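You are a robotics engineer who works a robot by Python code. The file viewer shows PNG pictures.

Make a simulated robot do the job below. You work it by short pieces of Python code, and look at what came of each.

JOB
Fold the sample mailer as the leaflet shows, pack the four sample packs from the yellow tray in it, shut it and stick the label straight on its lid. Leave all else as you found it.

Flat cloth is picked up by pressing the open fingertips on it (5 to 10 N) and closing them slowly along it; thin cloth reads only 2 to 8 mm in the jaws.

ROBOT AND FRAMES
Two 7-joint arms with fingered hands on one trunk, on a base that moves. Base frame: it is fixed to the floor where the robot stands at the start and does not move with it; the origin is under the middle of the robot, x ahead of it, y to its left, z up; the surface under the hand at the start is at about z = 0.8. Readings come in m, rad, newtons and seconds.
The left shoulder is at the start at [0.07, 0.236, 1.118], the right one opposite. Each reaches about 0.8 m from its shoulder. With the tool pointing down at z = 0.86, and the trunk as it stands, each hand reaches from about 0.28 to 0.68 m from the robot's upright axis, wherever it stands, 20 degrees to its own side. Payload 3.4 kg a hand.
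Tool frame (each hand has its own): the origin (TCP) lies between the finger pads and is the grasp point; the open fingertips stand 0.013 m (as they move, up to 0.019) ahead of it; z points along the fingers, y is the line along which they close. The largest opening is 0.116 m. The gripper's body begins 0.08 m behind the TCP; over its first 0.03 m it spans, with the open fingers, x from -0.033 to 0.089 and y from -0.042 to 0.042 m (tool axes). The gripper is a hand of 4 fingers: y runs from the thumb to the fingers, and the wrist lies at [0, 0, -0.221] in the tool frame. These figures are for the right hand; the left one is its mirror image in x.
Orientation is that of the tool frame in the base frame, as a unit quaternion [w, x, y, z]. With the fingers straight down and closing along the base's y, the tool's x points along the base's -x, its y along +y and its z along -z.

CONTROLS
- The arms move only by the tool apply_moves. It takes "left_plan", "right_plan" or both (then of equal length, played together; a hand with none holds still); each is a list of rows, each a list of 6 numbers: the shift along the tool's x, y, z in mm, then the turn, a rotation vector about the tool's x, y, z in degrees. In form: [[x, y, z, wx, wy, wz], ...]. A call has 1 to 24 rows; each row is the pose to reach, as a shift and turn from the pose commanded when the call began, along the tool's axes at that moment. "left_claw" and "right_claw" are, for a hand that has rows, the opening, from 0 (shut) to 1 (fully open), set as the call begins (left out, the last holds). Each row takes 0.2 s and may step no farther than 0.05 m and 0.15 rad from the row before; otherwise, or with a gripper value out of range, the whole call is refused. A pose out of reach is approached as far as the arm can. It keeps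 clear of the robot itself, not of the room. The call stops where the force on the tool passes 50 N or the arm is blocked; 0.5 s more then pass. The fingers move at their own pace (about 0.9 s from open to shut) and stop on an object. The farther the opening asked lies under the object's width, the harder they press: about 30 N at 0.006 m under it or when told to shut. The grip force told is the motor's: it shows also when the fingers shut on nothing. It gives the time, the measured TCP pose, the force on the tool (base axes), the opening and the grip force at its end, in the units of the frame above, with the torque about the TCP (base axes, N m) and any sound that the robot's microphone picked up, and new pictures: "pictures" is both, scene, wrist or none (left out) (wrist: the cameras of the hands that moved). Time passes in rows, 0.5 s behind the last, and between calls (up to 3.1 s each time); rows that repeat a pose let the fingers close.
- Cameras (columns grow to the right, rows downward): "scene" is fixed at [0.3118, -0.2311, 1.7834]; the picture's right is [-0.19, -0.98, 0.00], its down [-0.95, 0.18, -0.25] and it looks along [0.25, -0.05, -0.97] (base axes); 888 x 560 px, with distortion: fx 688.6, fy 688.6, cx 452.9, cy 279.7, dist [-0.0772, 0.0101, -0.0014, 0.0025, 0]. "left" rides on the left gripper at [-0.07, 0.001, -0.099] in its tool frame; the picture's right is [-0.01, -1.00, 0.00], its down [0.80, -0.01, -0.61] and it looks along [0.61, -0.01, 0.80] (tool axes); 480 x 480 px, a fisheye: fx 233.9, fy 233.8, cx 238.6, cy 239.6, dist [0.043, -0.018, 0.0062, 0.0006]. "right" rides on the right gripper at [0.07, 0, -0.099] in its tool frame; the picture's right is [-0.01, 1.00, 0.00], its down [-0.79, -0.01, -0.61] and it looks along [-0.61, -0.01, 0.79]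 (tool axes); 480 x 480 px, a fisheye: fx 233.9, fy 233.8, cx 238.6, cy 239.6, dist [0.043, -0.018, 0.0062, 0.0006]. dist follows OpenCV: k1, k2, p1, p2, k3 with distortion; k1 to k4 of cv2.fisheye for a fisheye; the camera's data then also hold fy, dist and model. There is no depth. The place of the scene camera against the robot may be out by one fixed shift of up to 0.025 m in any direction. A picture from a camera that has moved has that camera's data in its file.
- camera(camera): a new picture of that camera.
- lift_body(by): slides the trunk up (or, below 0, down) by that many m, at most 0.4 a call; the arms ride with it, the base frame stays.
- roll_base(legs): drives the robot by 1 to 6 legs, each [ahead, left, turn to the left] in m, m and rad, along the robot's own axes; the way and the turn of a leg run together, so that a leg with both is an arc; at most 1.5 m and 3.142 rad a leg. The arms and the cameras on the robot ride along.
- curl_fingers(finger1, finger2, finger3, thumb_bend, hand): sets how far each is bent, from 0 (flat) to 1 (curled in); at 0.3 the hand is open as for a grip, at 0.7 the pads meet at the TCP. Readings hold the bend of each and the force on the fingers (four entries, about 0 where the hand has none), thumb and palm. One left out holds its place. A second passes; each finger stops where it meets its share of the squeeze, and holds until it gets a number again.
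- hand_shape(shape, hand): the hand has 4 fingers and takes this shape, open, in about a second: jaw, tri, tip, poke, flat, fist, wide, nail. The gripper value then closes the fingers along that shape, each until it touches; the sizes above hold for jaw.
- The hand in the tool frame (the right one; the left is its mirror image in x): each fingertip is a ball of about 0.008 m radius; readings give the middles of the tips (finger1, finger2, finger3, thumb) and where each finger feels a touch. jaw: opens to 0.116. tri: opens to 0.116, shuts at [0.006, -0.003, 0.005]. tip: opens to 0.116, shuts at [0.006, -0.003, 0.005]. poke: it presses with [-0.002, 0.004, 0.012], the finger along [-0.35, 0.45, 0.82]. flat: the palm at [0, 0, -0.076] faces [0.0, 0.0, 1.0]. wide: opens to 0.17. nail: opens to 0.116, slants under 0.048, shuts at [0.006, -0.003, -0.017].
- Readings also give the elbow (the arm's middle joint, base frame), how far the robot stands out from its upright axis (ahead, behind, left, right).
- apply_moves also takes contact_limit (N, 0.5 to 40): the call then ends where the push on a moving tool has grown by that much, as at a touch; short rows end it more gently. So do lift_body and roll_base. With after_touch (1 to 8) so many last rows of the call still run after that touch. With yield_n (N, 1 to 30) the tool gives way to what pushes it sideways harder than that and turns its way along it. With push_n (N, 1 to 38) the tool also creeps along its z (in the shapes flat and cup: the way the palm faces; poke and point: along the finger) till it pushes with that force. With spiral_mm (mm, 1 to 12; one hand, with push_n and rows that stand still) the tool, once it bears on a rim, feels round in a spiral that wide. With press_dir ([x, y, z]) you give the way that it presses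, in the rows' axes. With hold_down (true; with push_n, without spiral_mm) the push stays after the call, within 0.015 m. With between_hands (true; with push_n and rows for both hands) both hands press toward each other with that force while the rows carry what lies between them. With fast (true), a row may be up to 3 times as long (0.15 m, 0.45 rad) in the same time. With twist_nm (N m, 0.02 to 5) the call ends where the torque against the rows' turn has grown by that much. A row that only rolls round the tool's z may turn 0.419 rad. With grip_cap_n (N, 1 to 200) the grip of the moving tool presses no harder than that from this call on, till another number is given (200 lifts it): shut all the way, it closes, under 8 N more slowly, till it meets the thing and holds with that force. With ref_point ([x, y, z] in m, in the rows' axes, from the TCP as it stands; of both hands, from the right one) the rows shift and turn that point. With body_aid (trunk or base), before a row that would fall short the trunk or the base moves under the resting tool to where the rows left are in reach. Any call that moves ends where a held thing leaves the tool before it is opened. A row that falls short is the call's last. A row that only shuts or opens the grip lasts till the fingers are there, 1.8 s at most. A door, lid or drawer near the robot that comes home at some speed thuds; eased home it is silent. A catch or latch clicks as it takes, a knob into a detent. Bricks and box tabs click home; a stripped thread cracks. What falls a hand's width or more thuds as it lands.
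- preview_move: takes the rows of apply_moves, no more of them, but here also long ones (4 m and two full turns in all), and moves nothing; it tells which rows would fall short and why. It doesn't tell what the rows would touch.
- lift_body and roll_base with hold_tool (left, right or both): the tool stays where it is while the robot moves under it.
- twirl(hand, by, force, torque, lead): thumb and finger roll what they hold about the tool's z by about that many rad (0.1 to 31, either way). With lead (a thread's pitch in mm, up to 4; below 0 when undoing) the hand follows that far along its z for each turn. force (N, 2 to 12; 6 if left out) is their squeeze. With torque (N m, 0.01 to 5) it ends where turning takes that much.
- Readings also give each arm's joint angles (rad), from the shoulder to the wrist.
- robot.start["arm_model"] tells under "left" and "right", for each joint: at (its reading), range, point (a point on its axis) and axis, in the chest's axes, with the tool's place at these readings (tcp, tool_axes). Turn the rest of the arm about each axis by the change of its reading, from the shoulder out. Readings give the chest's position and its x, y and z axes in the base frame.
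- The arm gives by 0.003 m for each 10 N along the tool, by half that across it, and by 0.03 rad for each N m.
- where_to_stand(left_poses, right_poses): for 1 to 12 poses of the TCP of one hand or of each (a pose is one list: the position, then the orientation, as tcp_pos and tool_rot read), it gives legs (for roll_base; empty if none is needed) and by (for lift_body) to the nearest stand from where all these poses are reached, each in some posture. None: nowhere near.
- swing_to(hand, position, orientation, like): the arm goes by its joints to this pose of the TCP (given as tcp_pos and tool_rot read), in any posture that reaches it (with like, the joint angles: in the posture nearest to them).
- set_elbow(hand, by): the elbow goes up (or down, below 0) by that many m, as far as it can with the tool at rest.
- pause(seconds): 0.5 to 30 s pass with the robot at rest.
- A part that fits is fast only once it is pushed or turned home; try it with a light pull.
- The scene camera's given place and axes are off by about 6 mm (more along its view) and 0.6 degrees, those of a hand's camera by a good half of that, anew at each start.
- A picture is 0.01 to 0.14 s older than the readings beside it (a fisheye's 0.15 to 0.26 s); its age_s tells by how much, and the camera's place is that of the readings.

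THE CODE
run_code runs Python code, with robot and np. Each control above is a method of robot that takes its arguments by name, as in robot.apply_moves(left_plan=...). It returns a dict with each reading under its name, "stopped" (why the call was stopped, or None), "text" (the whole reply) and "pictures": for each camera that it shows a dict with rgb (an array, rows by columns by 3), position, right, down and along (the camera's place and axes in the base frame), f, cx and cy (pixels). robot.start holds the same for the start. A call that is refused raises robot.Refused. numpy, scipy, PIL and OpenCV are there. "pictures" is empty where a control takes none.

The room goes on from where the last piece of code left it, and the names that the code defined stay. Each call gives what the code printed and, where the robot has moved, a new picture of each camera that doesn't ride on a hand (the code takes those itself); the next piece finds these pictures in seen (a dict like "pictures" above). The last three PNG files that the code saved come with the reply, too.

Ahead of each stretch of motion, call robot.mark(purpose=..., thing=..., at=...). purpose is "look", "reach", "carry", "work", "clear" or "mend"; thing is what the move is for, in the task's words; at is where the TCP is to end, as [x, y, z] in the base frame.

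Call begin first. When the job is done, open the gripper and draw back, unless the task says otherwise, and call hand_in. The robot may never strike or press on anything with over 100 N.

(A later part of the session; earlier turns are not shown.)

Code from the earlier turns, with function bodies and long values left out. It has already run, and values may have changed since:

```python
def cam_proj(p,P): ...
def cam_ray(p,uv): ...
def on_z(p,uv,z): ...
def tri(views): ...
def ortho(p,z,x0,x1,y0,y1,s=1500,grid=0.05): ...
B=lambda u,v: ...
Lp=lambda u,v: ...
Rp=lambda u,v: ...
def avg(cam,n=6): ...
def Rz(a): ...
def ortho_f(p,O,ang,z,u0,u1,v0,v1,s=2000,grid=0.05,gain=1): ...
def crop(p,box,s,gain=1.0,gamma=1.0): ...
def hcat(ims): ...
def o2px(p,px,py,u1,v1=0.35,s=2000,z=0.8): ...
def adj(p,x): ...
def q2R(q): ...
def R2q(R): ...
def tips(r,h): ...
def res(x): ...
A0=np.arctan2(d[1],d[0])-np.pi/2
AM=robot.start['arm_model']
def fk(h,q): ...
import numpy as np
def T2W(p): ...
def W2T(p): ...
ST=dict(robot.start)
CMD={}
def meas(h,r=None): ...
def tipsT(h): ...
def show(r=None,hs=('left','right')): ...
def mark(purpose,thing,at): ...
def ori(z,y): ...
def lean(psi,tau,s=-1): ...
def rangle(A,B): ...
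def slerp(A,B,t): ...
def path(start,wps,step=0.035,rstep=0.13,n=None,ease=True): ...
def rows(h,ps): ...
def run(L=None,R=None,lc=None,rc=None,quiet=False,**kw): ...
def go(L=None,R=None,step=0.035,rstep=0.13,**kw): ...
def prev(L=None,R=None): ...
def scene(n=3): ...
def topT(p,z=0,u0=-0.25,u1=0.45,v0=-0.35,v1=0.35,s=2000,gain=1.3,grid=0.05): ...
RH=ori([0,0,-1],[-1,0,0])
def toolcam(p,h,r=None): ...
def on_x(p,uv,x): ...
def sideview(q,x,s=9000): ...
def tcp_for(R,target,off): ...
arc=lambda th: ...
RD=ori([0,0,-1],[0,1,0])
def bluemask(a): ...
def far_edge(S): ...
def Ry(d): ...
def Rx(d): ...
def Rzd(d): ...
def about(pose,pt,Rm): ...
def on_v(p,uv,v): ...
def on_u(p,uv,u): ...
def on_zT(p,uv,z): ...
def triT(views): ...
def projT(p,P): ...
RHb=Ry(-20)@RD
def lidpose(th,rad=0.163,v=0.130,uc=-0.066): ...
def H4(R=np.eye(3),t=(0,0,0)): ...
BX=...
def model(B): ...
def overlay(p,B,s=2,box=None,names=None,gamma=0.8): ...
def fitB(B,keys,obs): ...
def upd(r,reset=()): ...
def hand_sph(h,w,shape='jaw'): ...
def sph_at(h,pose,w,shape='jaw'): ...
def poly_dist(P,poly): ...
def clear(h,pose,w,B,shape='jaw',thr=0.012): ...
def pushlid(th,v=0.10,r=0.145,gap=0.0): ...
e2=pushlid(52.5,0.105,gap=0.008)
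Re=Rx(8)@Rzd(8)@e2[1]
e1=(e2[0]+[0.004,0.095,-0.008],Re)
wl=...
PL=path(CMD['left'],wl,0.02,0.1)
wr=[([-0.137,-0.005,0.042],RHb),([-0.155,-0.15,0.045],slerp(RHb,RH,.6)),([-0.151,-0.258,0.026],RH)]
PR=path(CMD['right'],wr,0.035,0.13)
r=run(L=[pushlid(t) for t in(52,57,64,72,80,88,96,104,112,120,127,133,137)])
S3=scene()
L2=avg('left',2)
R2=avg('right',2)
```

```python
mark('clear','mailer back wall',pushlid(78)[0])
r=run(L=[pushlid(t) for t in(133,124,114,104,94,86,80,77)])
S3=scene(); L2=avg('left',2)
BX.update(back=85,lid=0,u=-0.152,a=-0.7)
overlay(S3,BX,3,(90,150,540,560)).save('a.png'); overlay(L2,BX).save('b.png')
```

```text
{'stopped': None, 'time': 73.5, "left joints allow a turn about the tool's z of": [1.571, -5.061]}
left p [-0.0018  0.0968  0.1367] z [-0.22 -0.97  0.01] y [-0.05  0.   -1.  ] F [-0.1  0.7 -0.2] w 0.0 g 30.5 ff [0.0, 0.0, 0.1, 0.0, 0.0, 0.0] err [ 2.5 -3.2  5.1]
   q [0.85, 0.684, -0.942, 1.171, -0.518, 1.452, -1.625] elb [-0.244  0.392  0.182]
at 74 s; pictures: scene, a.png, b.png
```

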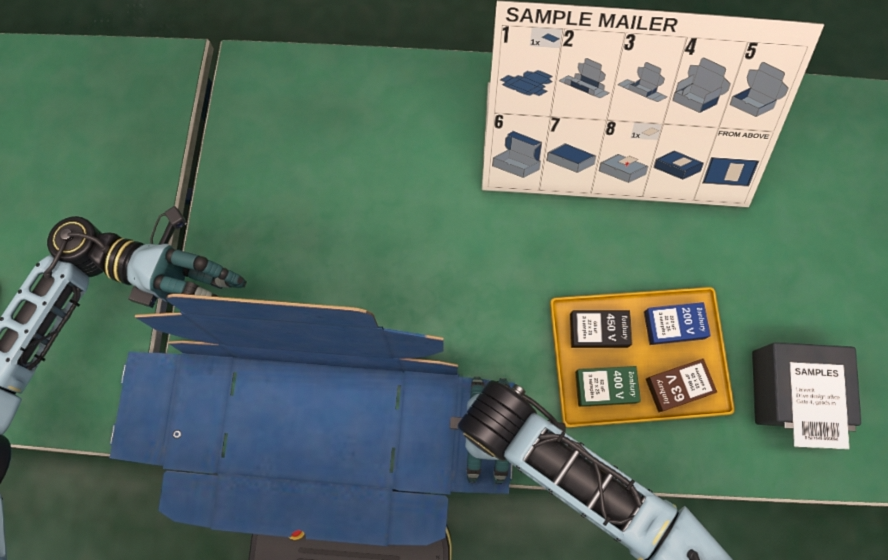

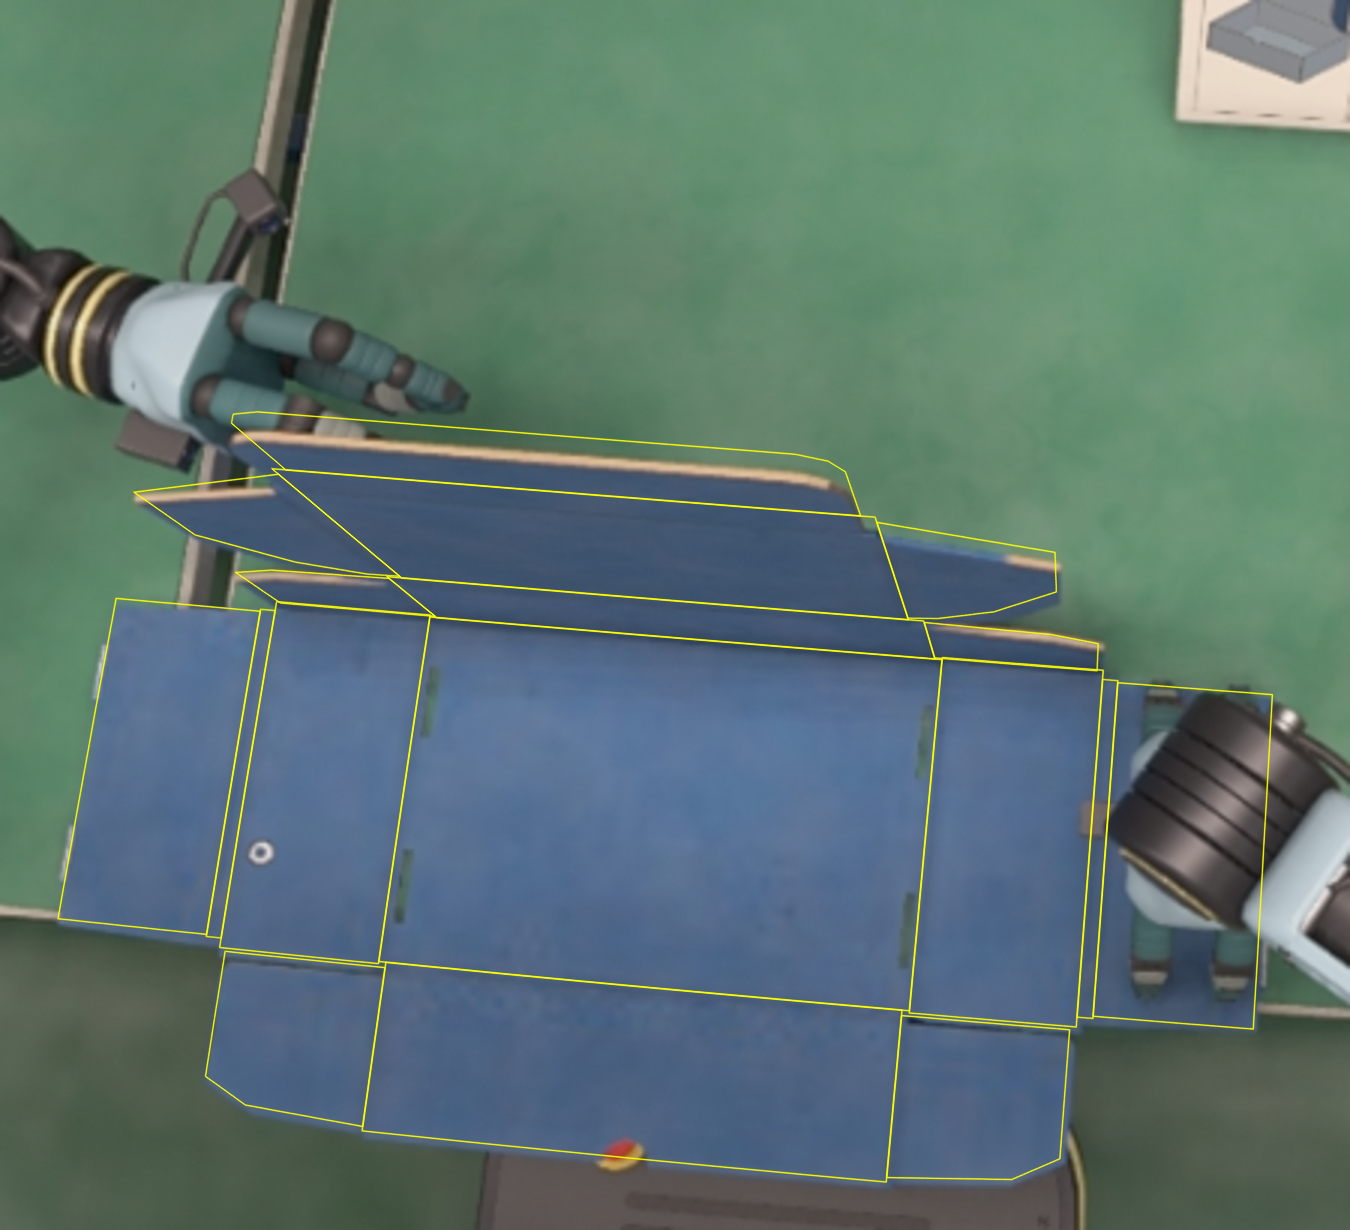

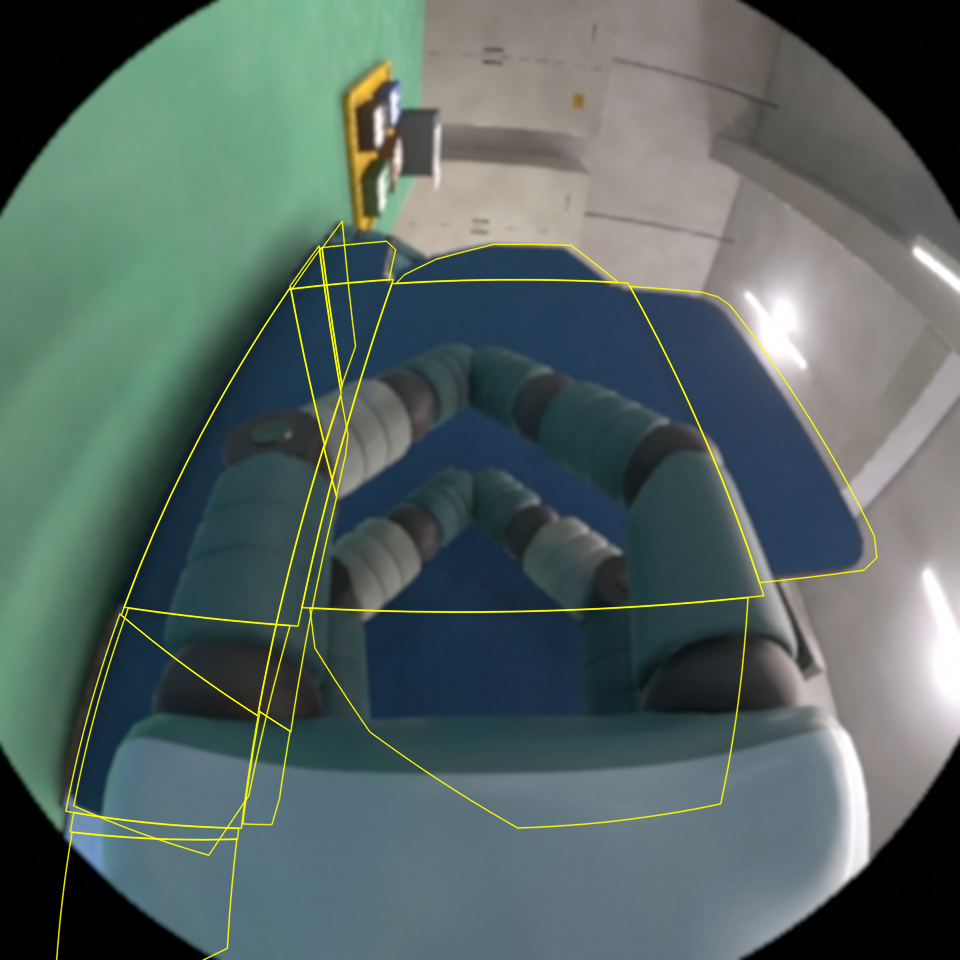

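```python
BX.update(back=87,lid=0,dL=3,u=-0.153,a=-0.6,v=-0.001)
RLh=Ry(-20)@RD
Rm=slerp(CMD['left'][1],RLh,0.35)
wl=[([0.008,0.17,0.135],slerp(CMD['left'][1],RLh,0.1)),([0.005,0.255,0.12],Rm)]
PL=path(CMD['left'],wl,0.03,0.13)
for p in PL: print(p[0],clear('left',p,0.0,BX))
for du in np.arange(0,0.19,0.02): print(round(du,2),clear('left',(PL[-1][0]-[du,0,0],Rm),0.0,BX,thr=0.03))
RF0=ori([np.sin(np.radians(85)),0,-np.cos(np.radians(85))],[0,1,0])
wr=[([-0.151,-0.258,0.04],RH),([-0.165,-0.258,0.06],slerp(RH,RF0,0.15))]
prev(L=wl,R=wr)
```

```text
[-0.0014  0.1165  0.1324] {}
[0.0034 0.1439 0.1337] {}
[0.008  0.1713 0.1348] {}
[0.0071 0.1959 0.1304] {}
[0.0062 0.2205 0.1261] {}
[0.0053 0.2451 0.1217] {}
[0.005 0.255 0.12 ] {}
0.0 {}
0.02 {}
0.04 {}
0.06 {}
0.08 {}
0.1 {}
0.12 {}
0.14 {}
0.16 {}
0.18 {}
every row is in reach
left fingertips at the last pose, as now bent (base frame): [[0.647, 0.153, 0.919], [0.612, 0.167, 0.918], [0.61, 0.162, 0.926], [0.646, 0.151, 0.928]]
right fingertips at the last pose, as now bent (base frame): [[0.265, -0.274, 0.836], [0.281, -0.24, 0.843], [0.397, -0.298, 0.864], [0.382, -0.332, 0.857]]
at 74 s; pictures: scene
```

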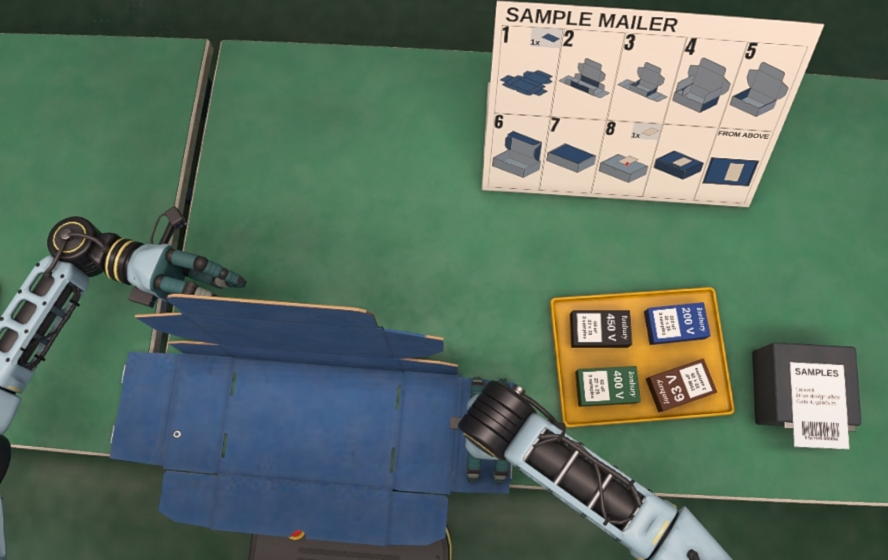

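```python
mark('clear','mailer',[0.005,0.255,0.12])
r=go(L=wl,R=wr,step=0.03)
def roll(legs,**kw):
    old={h:meas(h) for h in CMD}; oc=dict(CMD)
    r=robot.roll_base(legs=legs,**kw); upd(r)
    for h in CMD:
        p,R=meas(h); D=R@old[h][1].T
        a=np.arctan2(D[1,0],D[0,0]); CMD[h]=(p+Rz(a)@(oc[h][0]-old[h][0]),Rz(a)@oc[h][1])
    show(r); print('base',W2T([*ST['robot x, y, heading'][:2],0])[:2],np.degrees(ST['robot x, y, heading'][2]-A0)); return r
mark('reach','mailer front wall',CMD['right'][0]-[0.18,0,0])
r=roll([[-0.18,0,0]])
```

```text
{'stopped': None, 'time': 75.7, "left joints allow a turn about the tool's z of": [1.571, -4.712], "right joints allow a turn about the tool's z of": [5.061, -0.873]}
left p [0.0068 0.2521 0.1252] z [-0.04 -0.86 -0.52] y [ 0.07  0.51 -0.86] F [-1.  -0.1  0.8] w 0.0 g 30.4 ff [0.0, 0.0, 0.0, 0.0, 0.0, 0.0] err [ 1.8 -2.9  5.2]
   q [0.991, 1.072, -0.983, 1.318, -0.822, 1.461, -1.555] elb [-0.292  0.466  0.247]
right p [-0.1641 -0.2583  0.0545] z [ 0.18  0.15 -0.97] y [-0.97  0.19 -0.15] F [0.4 0.3 0.4] w 0.1157 g 0.2 ff [0.1, 0.0, 0.0, 0.1, 0.0, 0.0] err [ 0.9 -0.3 -5.5]
   q [1.37, 1.616, -1.588, 2.512, 1.344, -1.197, -2.044] elb [-0.415 -0.508  0.315]
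{'stopped': None, 'time': 77.6}
left p [-0.1774  0.2511  0.1245] z [-0.04 -0.85 -0.52] y [ 0.07  0.51 -0.85] F [ 0.3 -0.2 -0.1] w 0.0 g 29.5 ff [0.0, 0.0, 0.0, 0.0, 0.0, 0.0] err [ 1.8 -2.9  5.2]
   q [0.99, 1.072, -0.983, 1.318, -0.82, 1.461, -1.557] elb [-0.475  0.464  0.251]
right p [-0.3495 -0.2565  0.0543] z [ 0.19  0.15 -0.97] y [-0.97  0.2  -0.16] F [0.3 1.  0. ] w 0.1157 g 0.1 ff [0.0, 0.1, 0.0, 0.1, 0.0, 0.0] err [ 0.9 -0.4 -5.5]
   q [1.37, 1.616, -1.588, 2.512, 1.344, -1.197, -2.042] elb [-0.601 -0.511  0.314]
base [-0.6852  0.0004] -0.5272798217220929
at 78 s; pictures: scene
```

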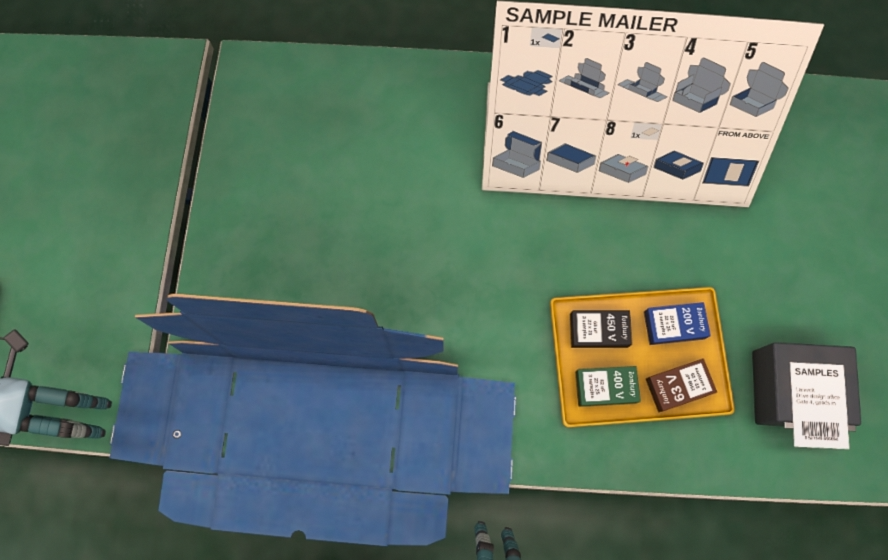

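```python
def boxpt(p,B=None):
    B=B or BX; return Rzd(B['a'])@np.array(p,float)+[B['u'],B['v'],0]
RLh=Ry(-26)@RD
OFFLh=np.array([0.019,0,0.005])
ph=tcp_for(RLh,boxpt([0.027,0.042,0.0105]),OFFLh)
wl=[([-0.165,0.17,0.085],slerp(CMD['left'][1],RLh,0.6)),(ph+[-0.012,0.02,0.025],RLh),(ph+[0,0,0.010],RLh)]
PL=path(CMD['left'],wl,0.03,0.12)
for p in PL: print(p[0],clear('left',p,0.116,BX))
def frontpose(th,B=None,r=0.058,v=-0.055):
    t=np.radians(th); e=np.array([-np.cos(t),0,np.sin(t)]); n=np.array([-np.sin(t),0,-np.cos(t)])
    tau=np.radians(np.interp(th,[0,45,90,134],[72,70,55,28]))
    R=ori([np.sin(tau),0,-np.cos(tau)],[0,1,0])
    return (tcp_for(R,boxpt(np.array([-0.0835,v,0.001])+r*e+0.0098*n,B),[-0.019,0,0.005]),R)
B2=dict(BX,u=-0.171)
for th in(-22,0,20,45,70,90,110,125,133):
    b=dict(B2,front=max(th,0)); p=frontpose(th,B2)
    Pl,rl=sph_at('left',(ph-[0.025,0,0],RLh),0.116); Pr,rr=sph_at('right',p,0)
    dd=(np.linalg.norm(Pl[:,None]-Pr[None],axis=2)-rl[:,None]-rr[None]).min()
    print(th,p[0],clear('right',p,0,b),clear('left',(ph-[0.025,0,0],RLh),0.116,b),round(dd,3))
f0=frontpose(-25,B2)
wr=[([-0.365,-0.13,0.04],slerp(CMD['right'][1],f0[1],0.25)),([-0.385,-0.06,0.0],slerp(CMD['right'][1],f0[1],0.62)),([-0.375,-0.055,-0.05],f0[1])]
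PR=path(CMD['right'],wr,0.035,0.13)
for i,p in enumerate(PR): print(p[0],clear('right',p,max(0,0.116-0.026*i),B2))
prev(L=wl); prev(R=wr+[f0]+[frontpose(t,B2) for t in(0,45,90,110,134)])
```

```text
[-0.1777  0.2454  0.1158] {}
[-0.1753  0.2309  0.1098] {}
[-0.1728  0.2164  0.1039] {}
[-0.1704  0.2019  0.098 ] {}
[-0.168   0.1875  0.0921] {}
[-0.1655  0.173   0.0862] {}
[-0.1571  0.1495  0.0781] {}
[-0.1471  0.1237  0.0695] {}
[-0.1371  0.0979  0.0608] {}
[-0.1271  0.0721  0.0522] {}
[-0.1157  0.0491  0.0396] {'lid': (12, 40)}
[-0.1107  0.0407  0.0333] {'base': (10, 0), 'lid': (6, 40)}
-22 [-0.3158 -0.0546 -0.0463] {'front': (8, 34)} {'base': (0, 0), 'table': 2} 0.141
0 [-0.3237 -0.0545 -0.0253] {'front': (-6, 33)} {'base': (0, 0), 'table': 2} 0.138
20 [-0.3238 -0.0545 -0.0047] {'front': (0, 32)} {'base': (0, 0), 'table': 2} 0.131
45 [-0.3142 -0.0546  0.0189] {'front': (1, 30)} {'base': (0, 0), 'table': 2} 0.115
70 [-0.2975 -0.0548  0.0378] {'front': (1, 30)} {'base': (0, 0), 'table': 2} 0.093
90 [-0.2799 -0.055   0.0463] {'front': (1, 30)} {'base': (0, 0), 'table': 2} 0.074
110 [-0.2618 -0.0552  0.0496] {'front': (1, 30)} {'base': (0, 0), 'front': (7, 42), 'table': 2} 0.053
125 [-0.2484 -0.0554  0.0478] {'front': (1, 30)} {'base': (0, 0), 'table': 2} 0.038
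133 [-0.2418 -0.0555  0.0454] {'front': (1, 30)} {'base': (0, 0), 'front': (11, 5), 'table': 2} 0.031
[-0.3526 -0.237   0.0568] {}
[-0.3563 -0.2051  0.0518] {}
[-0.36   -0.1732  0.0468] {}
[-0.3637 -0.1413  0.0418] {}
[-0.3676 -0.1209  0.0348] {}
[-0.3716 -0.1067  0.0267] {}
[-0.3757 -0.0926  0.0186] {}
[-0.3797 -0.0785  0.0106] {}
[-0.3837 -0.0644  0.0025] {}
[-0.3836 -0.0593 -0.0068] {}
[-0.3817 -0.0583 -0.0166] {}
[-0.3797 -0.0574 -0.0264] {}
[-0.3778 -0.0564 -0.0362] {}
[-0.3758 -0.0554 -0.0461] {}
[-0.375 -0.055 -0.05 ] {}
every row is in reach
left fingertips at the last pose, as now bent (base frame): [[0.484, -0.014, 0.845], [0.451, -0.005, 0.829], [0.449, -0.014, 0.829], [0.481, -0.022, 0.847]]
right hand would fall short: row 1, 2, 3, 4, 5, 6, 7, 8 (row 1: joint 4 at its end (1 is at the shoulder); short by 0.125 m and 0.384 rad; another posture of the arm reaches the last pose; with body_aid the robot looks for a place from which the rows are in reach)
right fingertips at the last pose, as now bent (base frame): [[0.314, -0.005, 0.827], [0.345, -0.013, 0.846], [0.312, -0.141, 0.845], [0.28, -0.132, 0.827]]
at 78 s; pictures: scene
```

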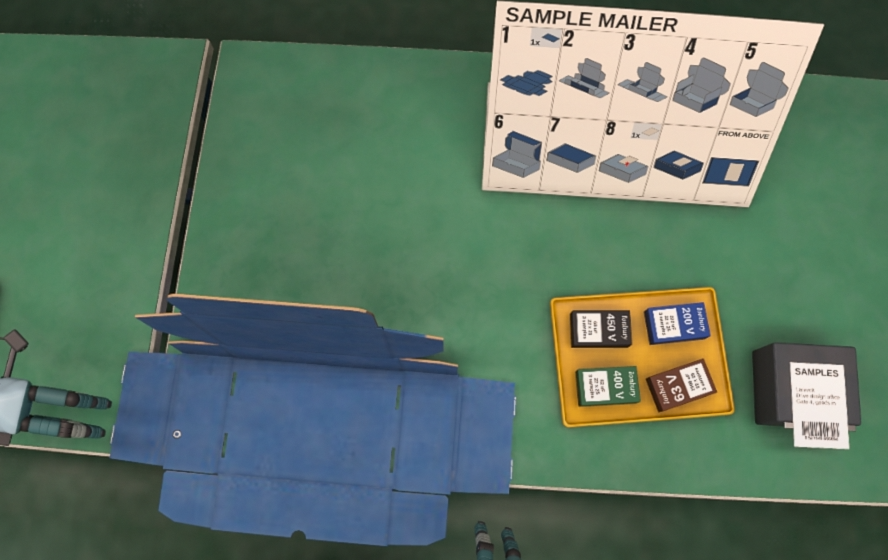

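```python
def shoulder(h):
    C=np.array(ST['chest axes']).T; return W2T(np.array(ST['chest position'])+C@np.array(AM[h]['point'][1]))
def wd(h,pose): return round(float(np.linalg.norm(pose[0]-0.221*pose[1][:,2]-shoulder(h))),3)
def prevp(h,P,k=24):
    idx=np.unique(np.linspace(0,len(P)-1,min(k,len(P))).round().astype(int))
    print(robot.preview_move(**{h+'_plan':rows(h,[P[i] for i in idx])})['text'].split('\n')[0])
Rq=lambda yaw,tau: Ry(-tau)@Rzd(yaw)@RD
wr=[([-0.325,-0.20,0.045],Rq(62,6)),([-0.345,-0.08,0.04],Rq(30,12)),([-0.385,-0.045,0.0],Rq(10,32)),([-0.378,-0.05,-0.05],Rq(0,62)),([-0.365,-0.055,-0.055],f0[1])]
PR=path(CMD['right'],wr,0.035,0.135)
for i,p in enumerate(PR): print(p[0],wd('right',p),clear('right',p,max(0,0.116-0.026*i),B2))
FP=[f0]+[frontpose(t,B2) for t in(0,45,70,90,110,134)]
print([wd('right',p) for p in FP])
prevp('right',PR+FP)
```

```text
[-0.3444 -0.243   0.0563] 0.242 {}
[-0.3345 -0.2209  0.0505] 0.256 {}
[-0.3252 -0.1986  0.0449] 0.275 {}
[-0.3299 -0.1705  0.0438] 0.271 {}
[-0.3346 -0.1425  0.0426] 0.27 {}
[-0.3393 -0.1144  0.0414] 0.272 {}
[-0.3439 -0.0863  0.0403] 0.278 {}
[-0.3533 -0.0727  0.0317] 0.267 {}
[-0.3641 -0.0633  0.0209] 0.256 {}
[-0.3749 -0.0538  0.0101] 0.253 {}
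[-0.3849 -0.0451 -0.0008] 0.257 {}
[-0.3832 -0.0463 -0.0128] 0.263 {}
[-0.3815 -0.0475 -0.0249] 0.276 {}
[-0.3798 -0.0487 -0.0369] 0.297 {}
[-0.3781 -0.0499 -0.049 ] 0.323 {}
[-0.369  -0.0535 -0.0535] 0.347 {}
[-0.365 -0.055 -0.055] 0.357 {}
[0.361, 0.34, 0.302, 0.28, 0.278, 0.292, 0.334]
right hand would fall short: row 12, 13, 14, 15, 16, 17, 18, 19, 20, 21 (row 12: the arm would meet the robot's body; short by 0.006 m and 0.07 rad; another posture of the arm reaches the last pose; with body_aid the robot looks for a place from which the rows are in reach)
at 78 s; pictures: scene
```

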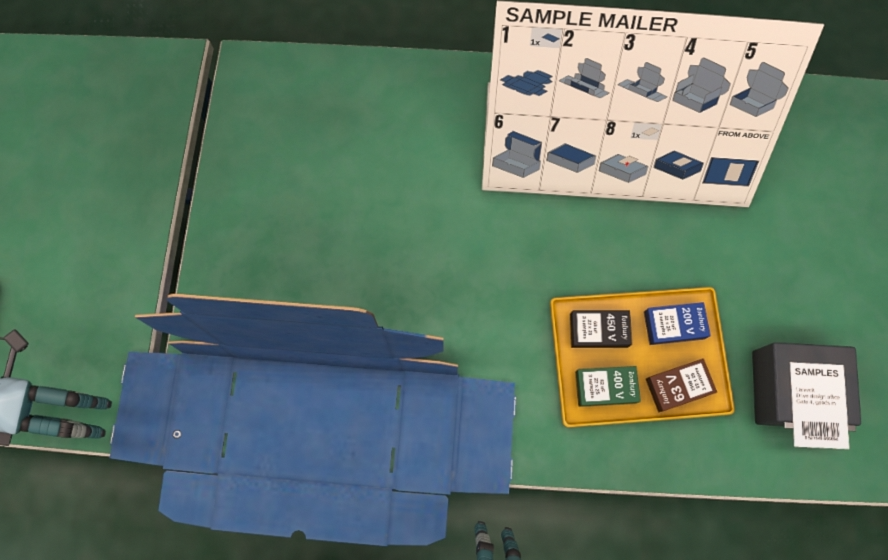

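```python
def frontpose(th,B=None,r=0.058,v=-0.055):
    t=np.radians(th); e=np.array([-np.cos(t),0,np.sin(t)]); n=np.array([-np.sin(t),0,-np.cos(t)])
    tau=np.interp(th,[0,20,45,70,90,134],[72,66,55,46,40,26])
    R=Rzd(np.interp(th,[0,60,110],[15,10,0]))@Ry(-tau)@RD
    return (tcp_for(R,boxpt(np.array([-0.0835,v,0.001])+r*e+0.0098*n,B),[-0.019,0,0.005]),R)
f0=frontpose(-28,B2,r=0.064)
wr=[([-0.325,-0.275,-0.01],Rzd(55)@Ry(-16)@Rzd(15)@RD),([-0.315,-0.27,-0.055],Rzd(35)@Ry(-42)@RD),([-0.315,-0.21,-0.06],Rzd(20)@Ry(-68)@RD),f0]
PR=path(CMD['right'],wr,0.04,0.135)
for i,p in enumerate(PR): print(p[0],wd('right',p),clear('right',p,max(0,0.116-0.026*i),B2))
FP=[frontpose(t,B2) for t in(0,20,45,70,90,110,134)]
print([wd('right',p) for p in FP],[clear('right',frontpose(t,B2),0,dict(B2,front=t)) for t in(0,20,45,70,90,110,134)])
prevp('right',PR+FP)
```

```text
[-0.3429 -0.2617  0.0391] 0.253 {}
[-0.3303 -0.271   0.0047] 0.283 {}
[-0.324  -0.2745 -0.0144] 0.296 {}
[-0.3223 -0.2737 -0.0221] 0.295 {}
[-0.3206 -0.2728 -0.0298] 0.295 {}
[-0.3189 -0.2719 -0.0376] 0.296 {}
[-0.3172 -0.2711 -0.0453] 0.298 {}
[-0.3154 -0.2702 -0.053 ] 0.302 {}
[-0.315  -0.2592 -0.0559] 0.3 {}
[-0.315  -0.2445 -0.0571] 0.3 {}
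[-0.315  -0.2299 -0.0583] 0.305 {}
[-0.315  -0.2152 -0.0596] 0.315 {}
[-0.3154 -0.1858 -0.0591] 0.318 {}
[-0.3159 -0.148  -0.0577] 0.319 {}
[-0.3165 -0.1102 -0.0562] 0.325 {}
[-0.317  -0.0724 -0.0548] 0.337 {}
[-0.3172 -0.0573 -0.0542] 0.343 {}
[0.315, 0.283, 0.252, 0.253, 0.273, 0.303, 0.339] [{'front': (-10, 33)}, {'front': (-6, 33)}, {'front': (-1, 33)}, {'front': (-1, 30)}, {'front': (0, 30)}, {'front': (1, 30)}, {'front': (1, 30)}]
every row is in reach
at 78 s; pictures: scene
```

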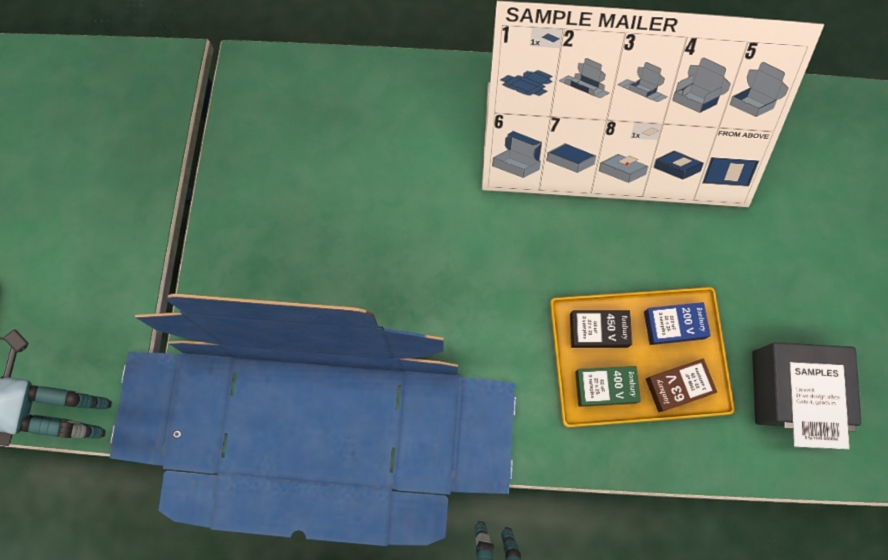

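```python
mark('reach','mailer base and front wall',f0[0])
r=run(L=PL,R=PR,lc=1.0,rc=0.0)
print(tipsT('left'))
mark('work','mailer base (hold down)',ph-[0.026,0,0])
r=run(L=[(ph+[0,0,d],RLh) for d in np.arange(0.006,-0.013,-0.003)],contact_limit=4)
p0=CMD['left'][0].copy()
r=run(L=[(p0-[d,0,0],RLh) for d in(0,0,0,0.002,0.006,0.011,0.016,0.021,0.025,0.026)],push_n=11,press_dir=[float(a) for a in CMD['left'][1].T@[0,0,-1.]],hold_down=True)
print(tipsT('left'),ST.get('left_touch'))
S3=scene(); overlay(S3,dict(BX,u=-0.171),3,(90,220,540,560)).save('a.png')
```

```text
{'stopped': None, 'time': 82.5, "left joints allow a turn about the tool's z of": [2.793, -3.665], "right joints allow a turn about the tool's z of": [2.967, -3.665]}
left p [-0.1081  0.0376  0.0385] z [ 0.44  0.01 -0.9 ] y [-0.01  1.    0.  ] F [ 0.2 -0.  -0.9] w 0.1159 g 0.0 ff [0.1, 0.1, 0.0, 0.0, 0.0, 0.0] err [ 2.5 -3.1  5.2]
   q [1.286, 0.356, -1.459, 1.529, -2.267, 1.396, -0.361] elb [-0.354  0.306  0.248]
right p [-0.3177 -0.0609 -0.06  ] z [ 0.92  0.25 -0.31] y [-0.27  0.96 -0.  ] F [-0.1  0.1  0.4] w 0.0 g 2.4 ff [0.0, 0.0, 0.1, 0.0, 0.0, 0.1] err [-0.5 -3.5 -5.8]
   q [0.693, 0.696, -2.002, 2.075, -0.888, -1.401, 0.311] elb [-0.48  -0.389  0.138]
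[[-0.0897  0.1035  0.0428]
 [-0.1234  0.1042  0.0254]
 [-0.1223 -0.0289  0.0259]
 [-0.0879 -0.0278  0.0422]]
{'stopped': "stopped in row 7 (left hand): the force on the tool changed by as much as was asked; the commanded pose now lies on the row's line, as far along as the tool got", 'time': 84.7, "left joints allow a turn about the tool's z of": [2.793, -3.665], 'stopped in row 7 (left hand)': "the force on the tool changed by as much as was asked; the commanded pose now lies on the row's line, as far along as the tool got"}
left p [-0.1074  0.0393  0.0221] z [ 0.44  0.   -0.9 ] y [-0.01  1.   -0.  ] F [0.6 0.2 1.7] w 0.1159 g 0.0 ff [0.0, 0.3, 0.6, 0.0, 0.1, 0.0] err [0. 0. 0.]
   q [1.262, 0.356, -1.477, 1.513, -2.288, 1.363, -0.356] elb [-0.356  0.306  0.239]
{'stopped': None, 'time': 87.3, "left joints allow a turn about the tool's z of": [2.967, -3.665]}
left p [-0.1331  0.0379  0.0212] z [ 0.44 -0.   -0.9 ] y [ 0.  1. -0.] F [ 4.3 -0.3 12.6] w 0.1159 g 0.2 ff [0.1, 6.7, 5.9, 0.1, 0.0, 0.0] err [0. 0. 0.]
   q [1.248, 0.396, -1.489, 1.628, -2.311, 1.396, -0.295] elb [-0.361  0.317  0.238]
[[-0.114   0.1037  0.0252]
 [-0.1482  0.105   0.009 ]
 [-0.1482 -0.029   0.0094]
 [-0.1134 -0.0277  0.0252]] [None, [0.0224, 0.0732, 0.0098], [0.0231, -0.0723, 0.0102], None]
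at 87 s; pictures: scene, a.png
```

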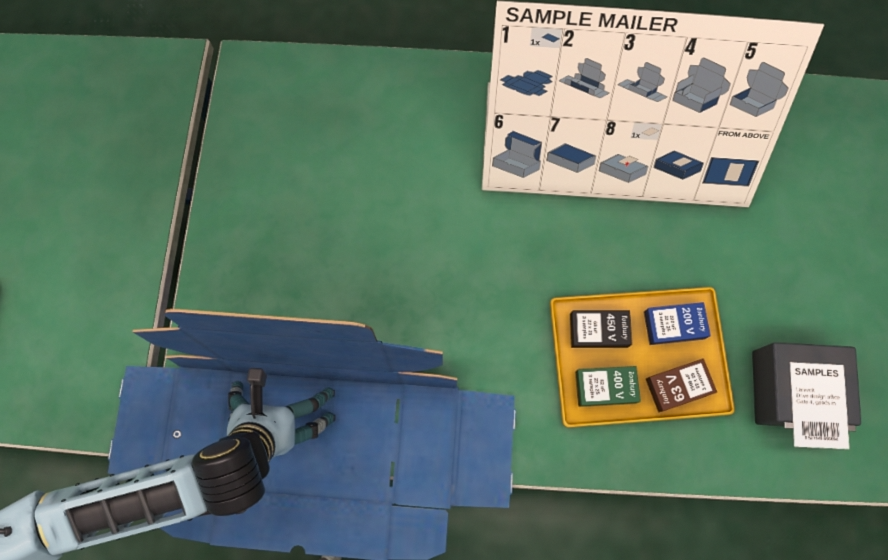

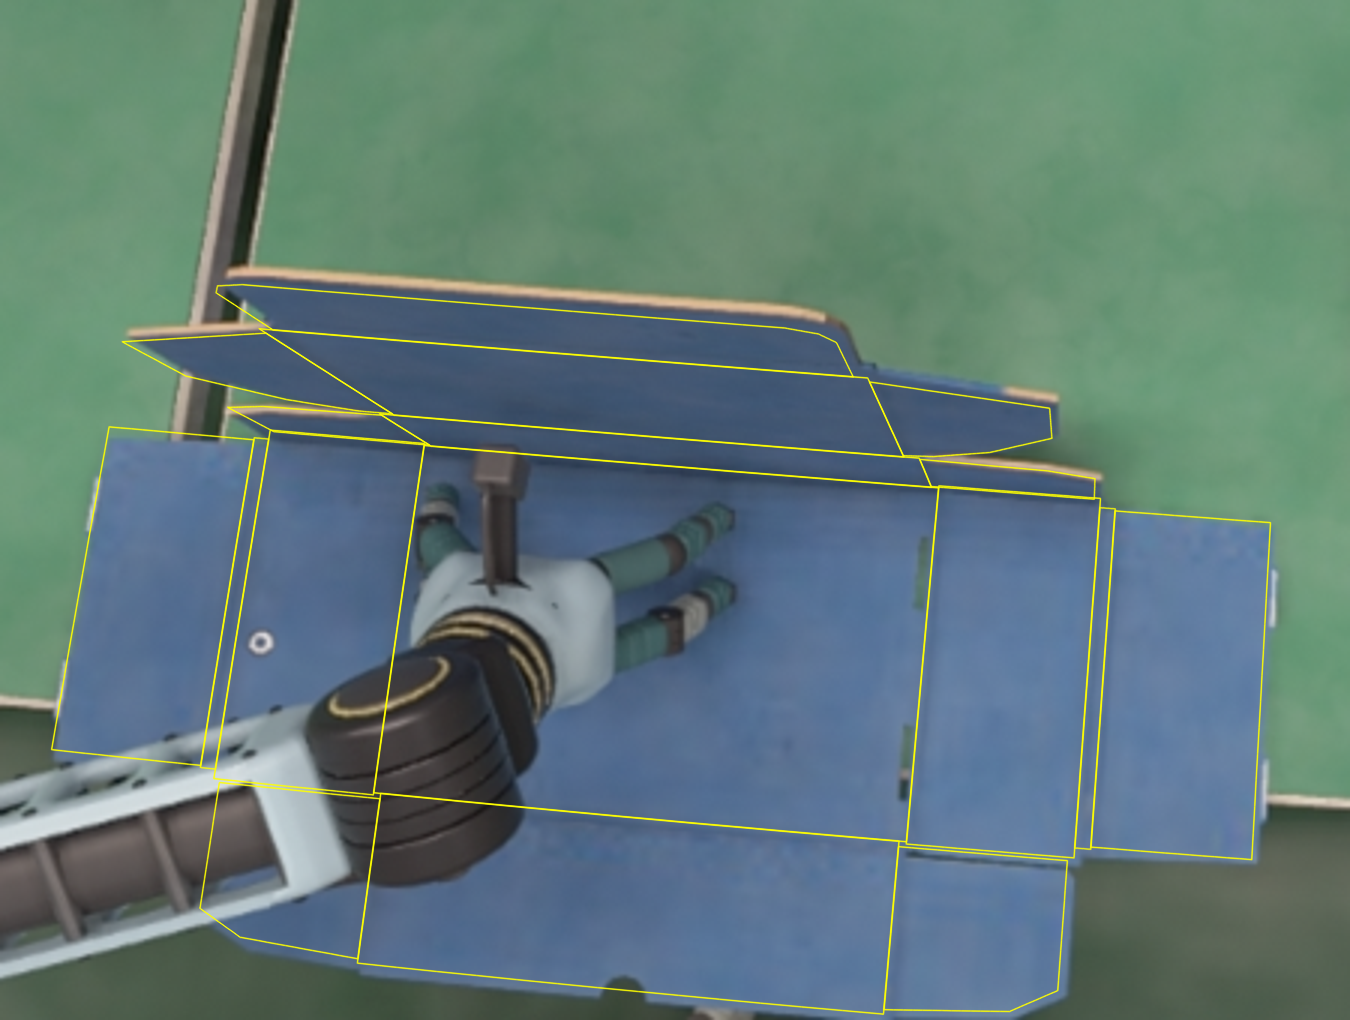

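```python
BX.update(u=-0.174,a=-0.2,v=-0.0015,back=86)
def down(h): return [float(a) for a in CMD[h][1].T@[0,0,-1.]]
r=run(L=[CMD['left']]*2,push_n=26,press_dir=down('left'),hold_down=True)
def bias(h): return CMD[h][0]-meas(h)[0]
bR=bias('right'); print(bR)
FP=[frontpose(t,r=0.062) for t in(-20,-10,0,10,21,33,45,57,69,81,93,104,114,122,127,129)]
FP=[(p+bR,R) for p,R in FP]
mark('work','mailer front wall',FP[-1][0])
r=run(R=FP)
print(tipsT('right')); show(None,('left',))
S3=scene(); L2=avg('left',2); R2=avg('right',2)
BX.update(front=129)
overlay(S3,BX,3,(90,220,540,560)).save('a.png'); hcat([overlay(L2,BX),overlay(R2,BX)]).save('b.png')
```

```text
{'stopped': None, 'time': 88.3, "left joints allow a turn about the tool's z of": [2.967, -3.665]}
left p [-0.1331  0.0379  0.0208] z [ 0.44 -0.   -0.9 ] y [0. 1. 0.] F [ 4.8 -1.4 22.1] w 0.1155 g 0.2 ff [0.0, 12.8, 10.4, 0.0, 0.0, 0.1] err [0. 0. 0.]
   q [1.246, 0.394, -1.491, 1.623, -2.311, 1.395, -0.297] elb [-0.358  0.316  0.234]
[0.001  0.0039 0.0058]
{'stopped': None, 'time': 92.0, "right joints allow a turn about the tool's z of": [2.094, -3.491]}
right p [-0.2493 -0.0554  0.053 ] z [ 0.47  0.01 -0.88] y [-0.01  1.    0.  ] F [-5.4  1.   0.8] w 0.0 g 29.9 ff [0.0, 0.0, 0.0, 0.0, 0.0, 0.0] err [-4.8 -3.  -3.8]
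   q [0.929, 0.511, -1.227, 2.154, 0.602, -1.772, -0.236] elb [-0.408 -0.343  0.174]
[[-0.2642 -0.0487  0.0409]
 [-0.2301 -0.0507  0.0574]
 [-0.2311 -0.0596  0.0572]
 [-0.2636 -0.0574  0.0424]]
left p [-0.1335  0.0377  0.0213] z [ 0.44 -0.   -0.9 ] y [ 0.  1. -0.] F [ 5.  -0.9 27.8] w 0.1161 g 0.0 ff [0.0, 14.5, 13.0, 0.0, 0.0, 0.0] err [-0.5 -0.2  0.5]
   q [1.244, 0.394, -1.489, 1.62, -2.307, 1.391, -0.3] elb [-0.358  0.316  0.234]
at 92 s; pictures: scene, a.png, b.png
```

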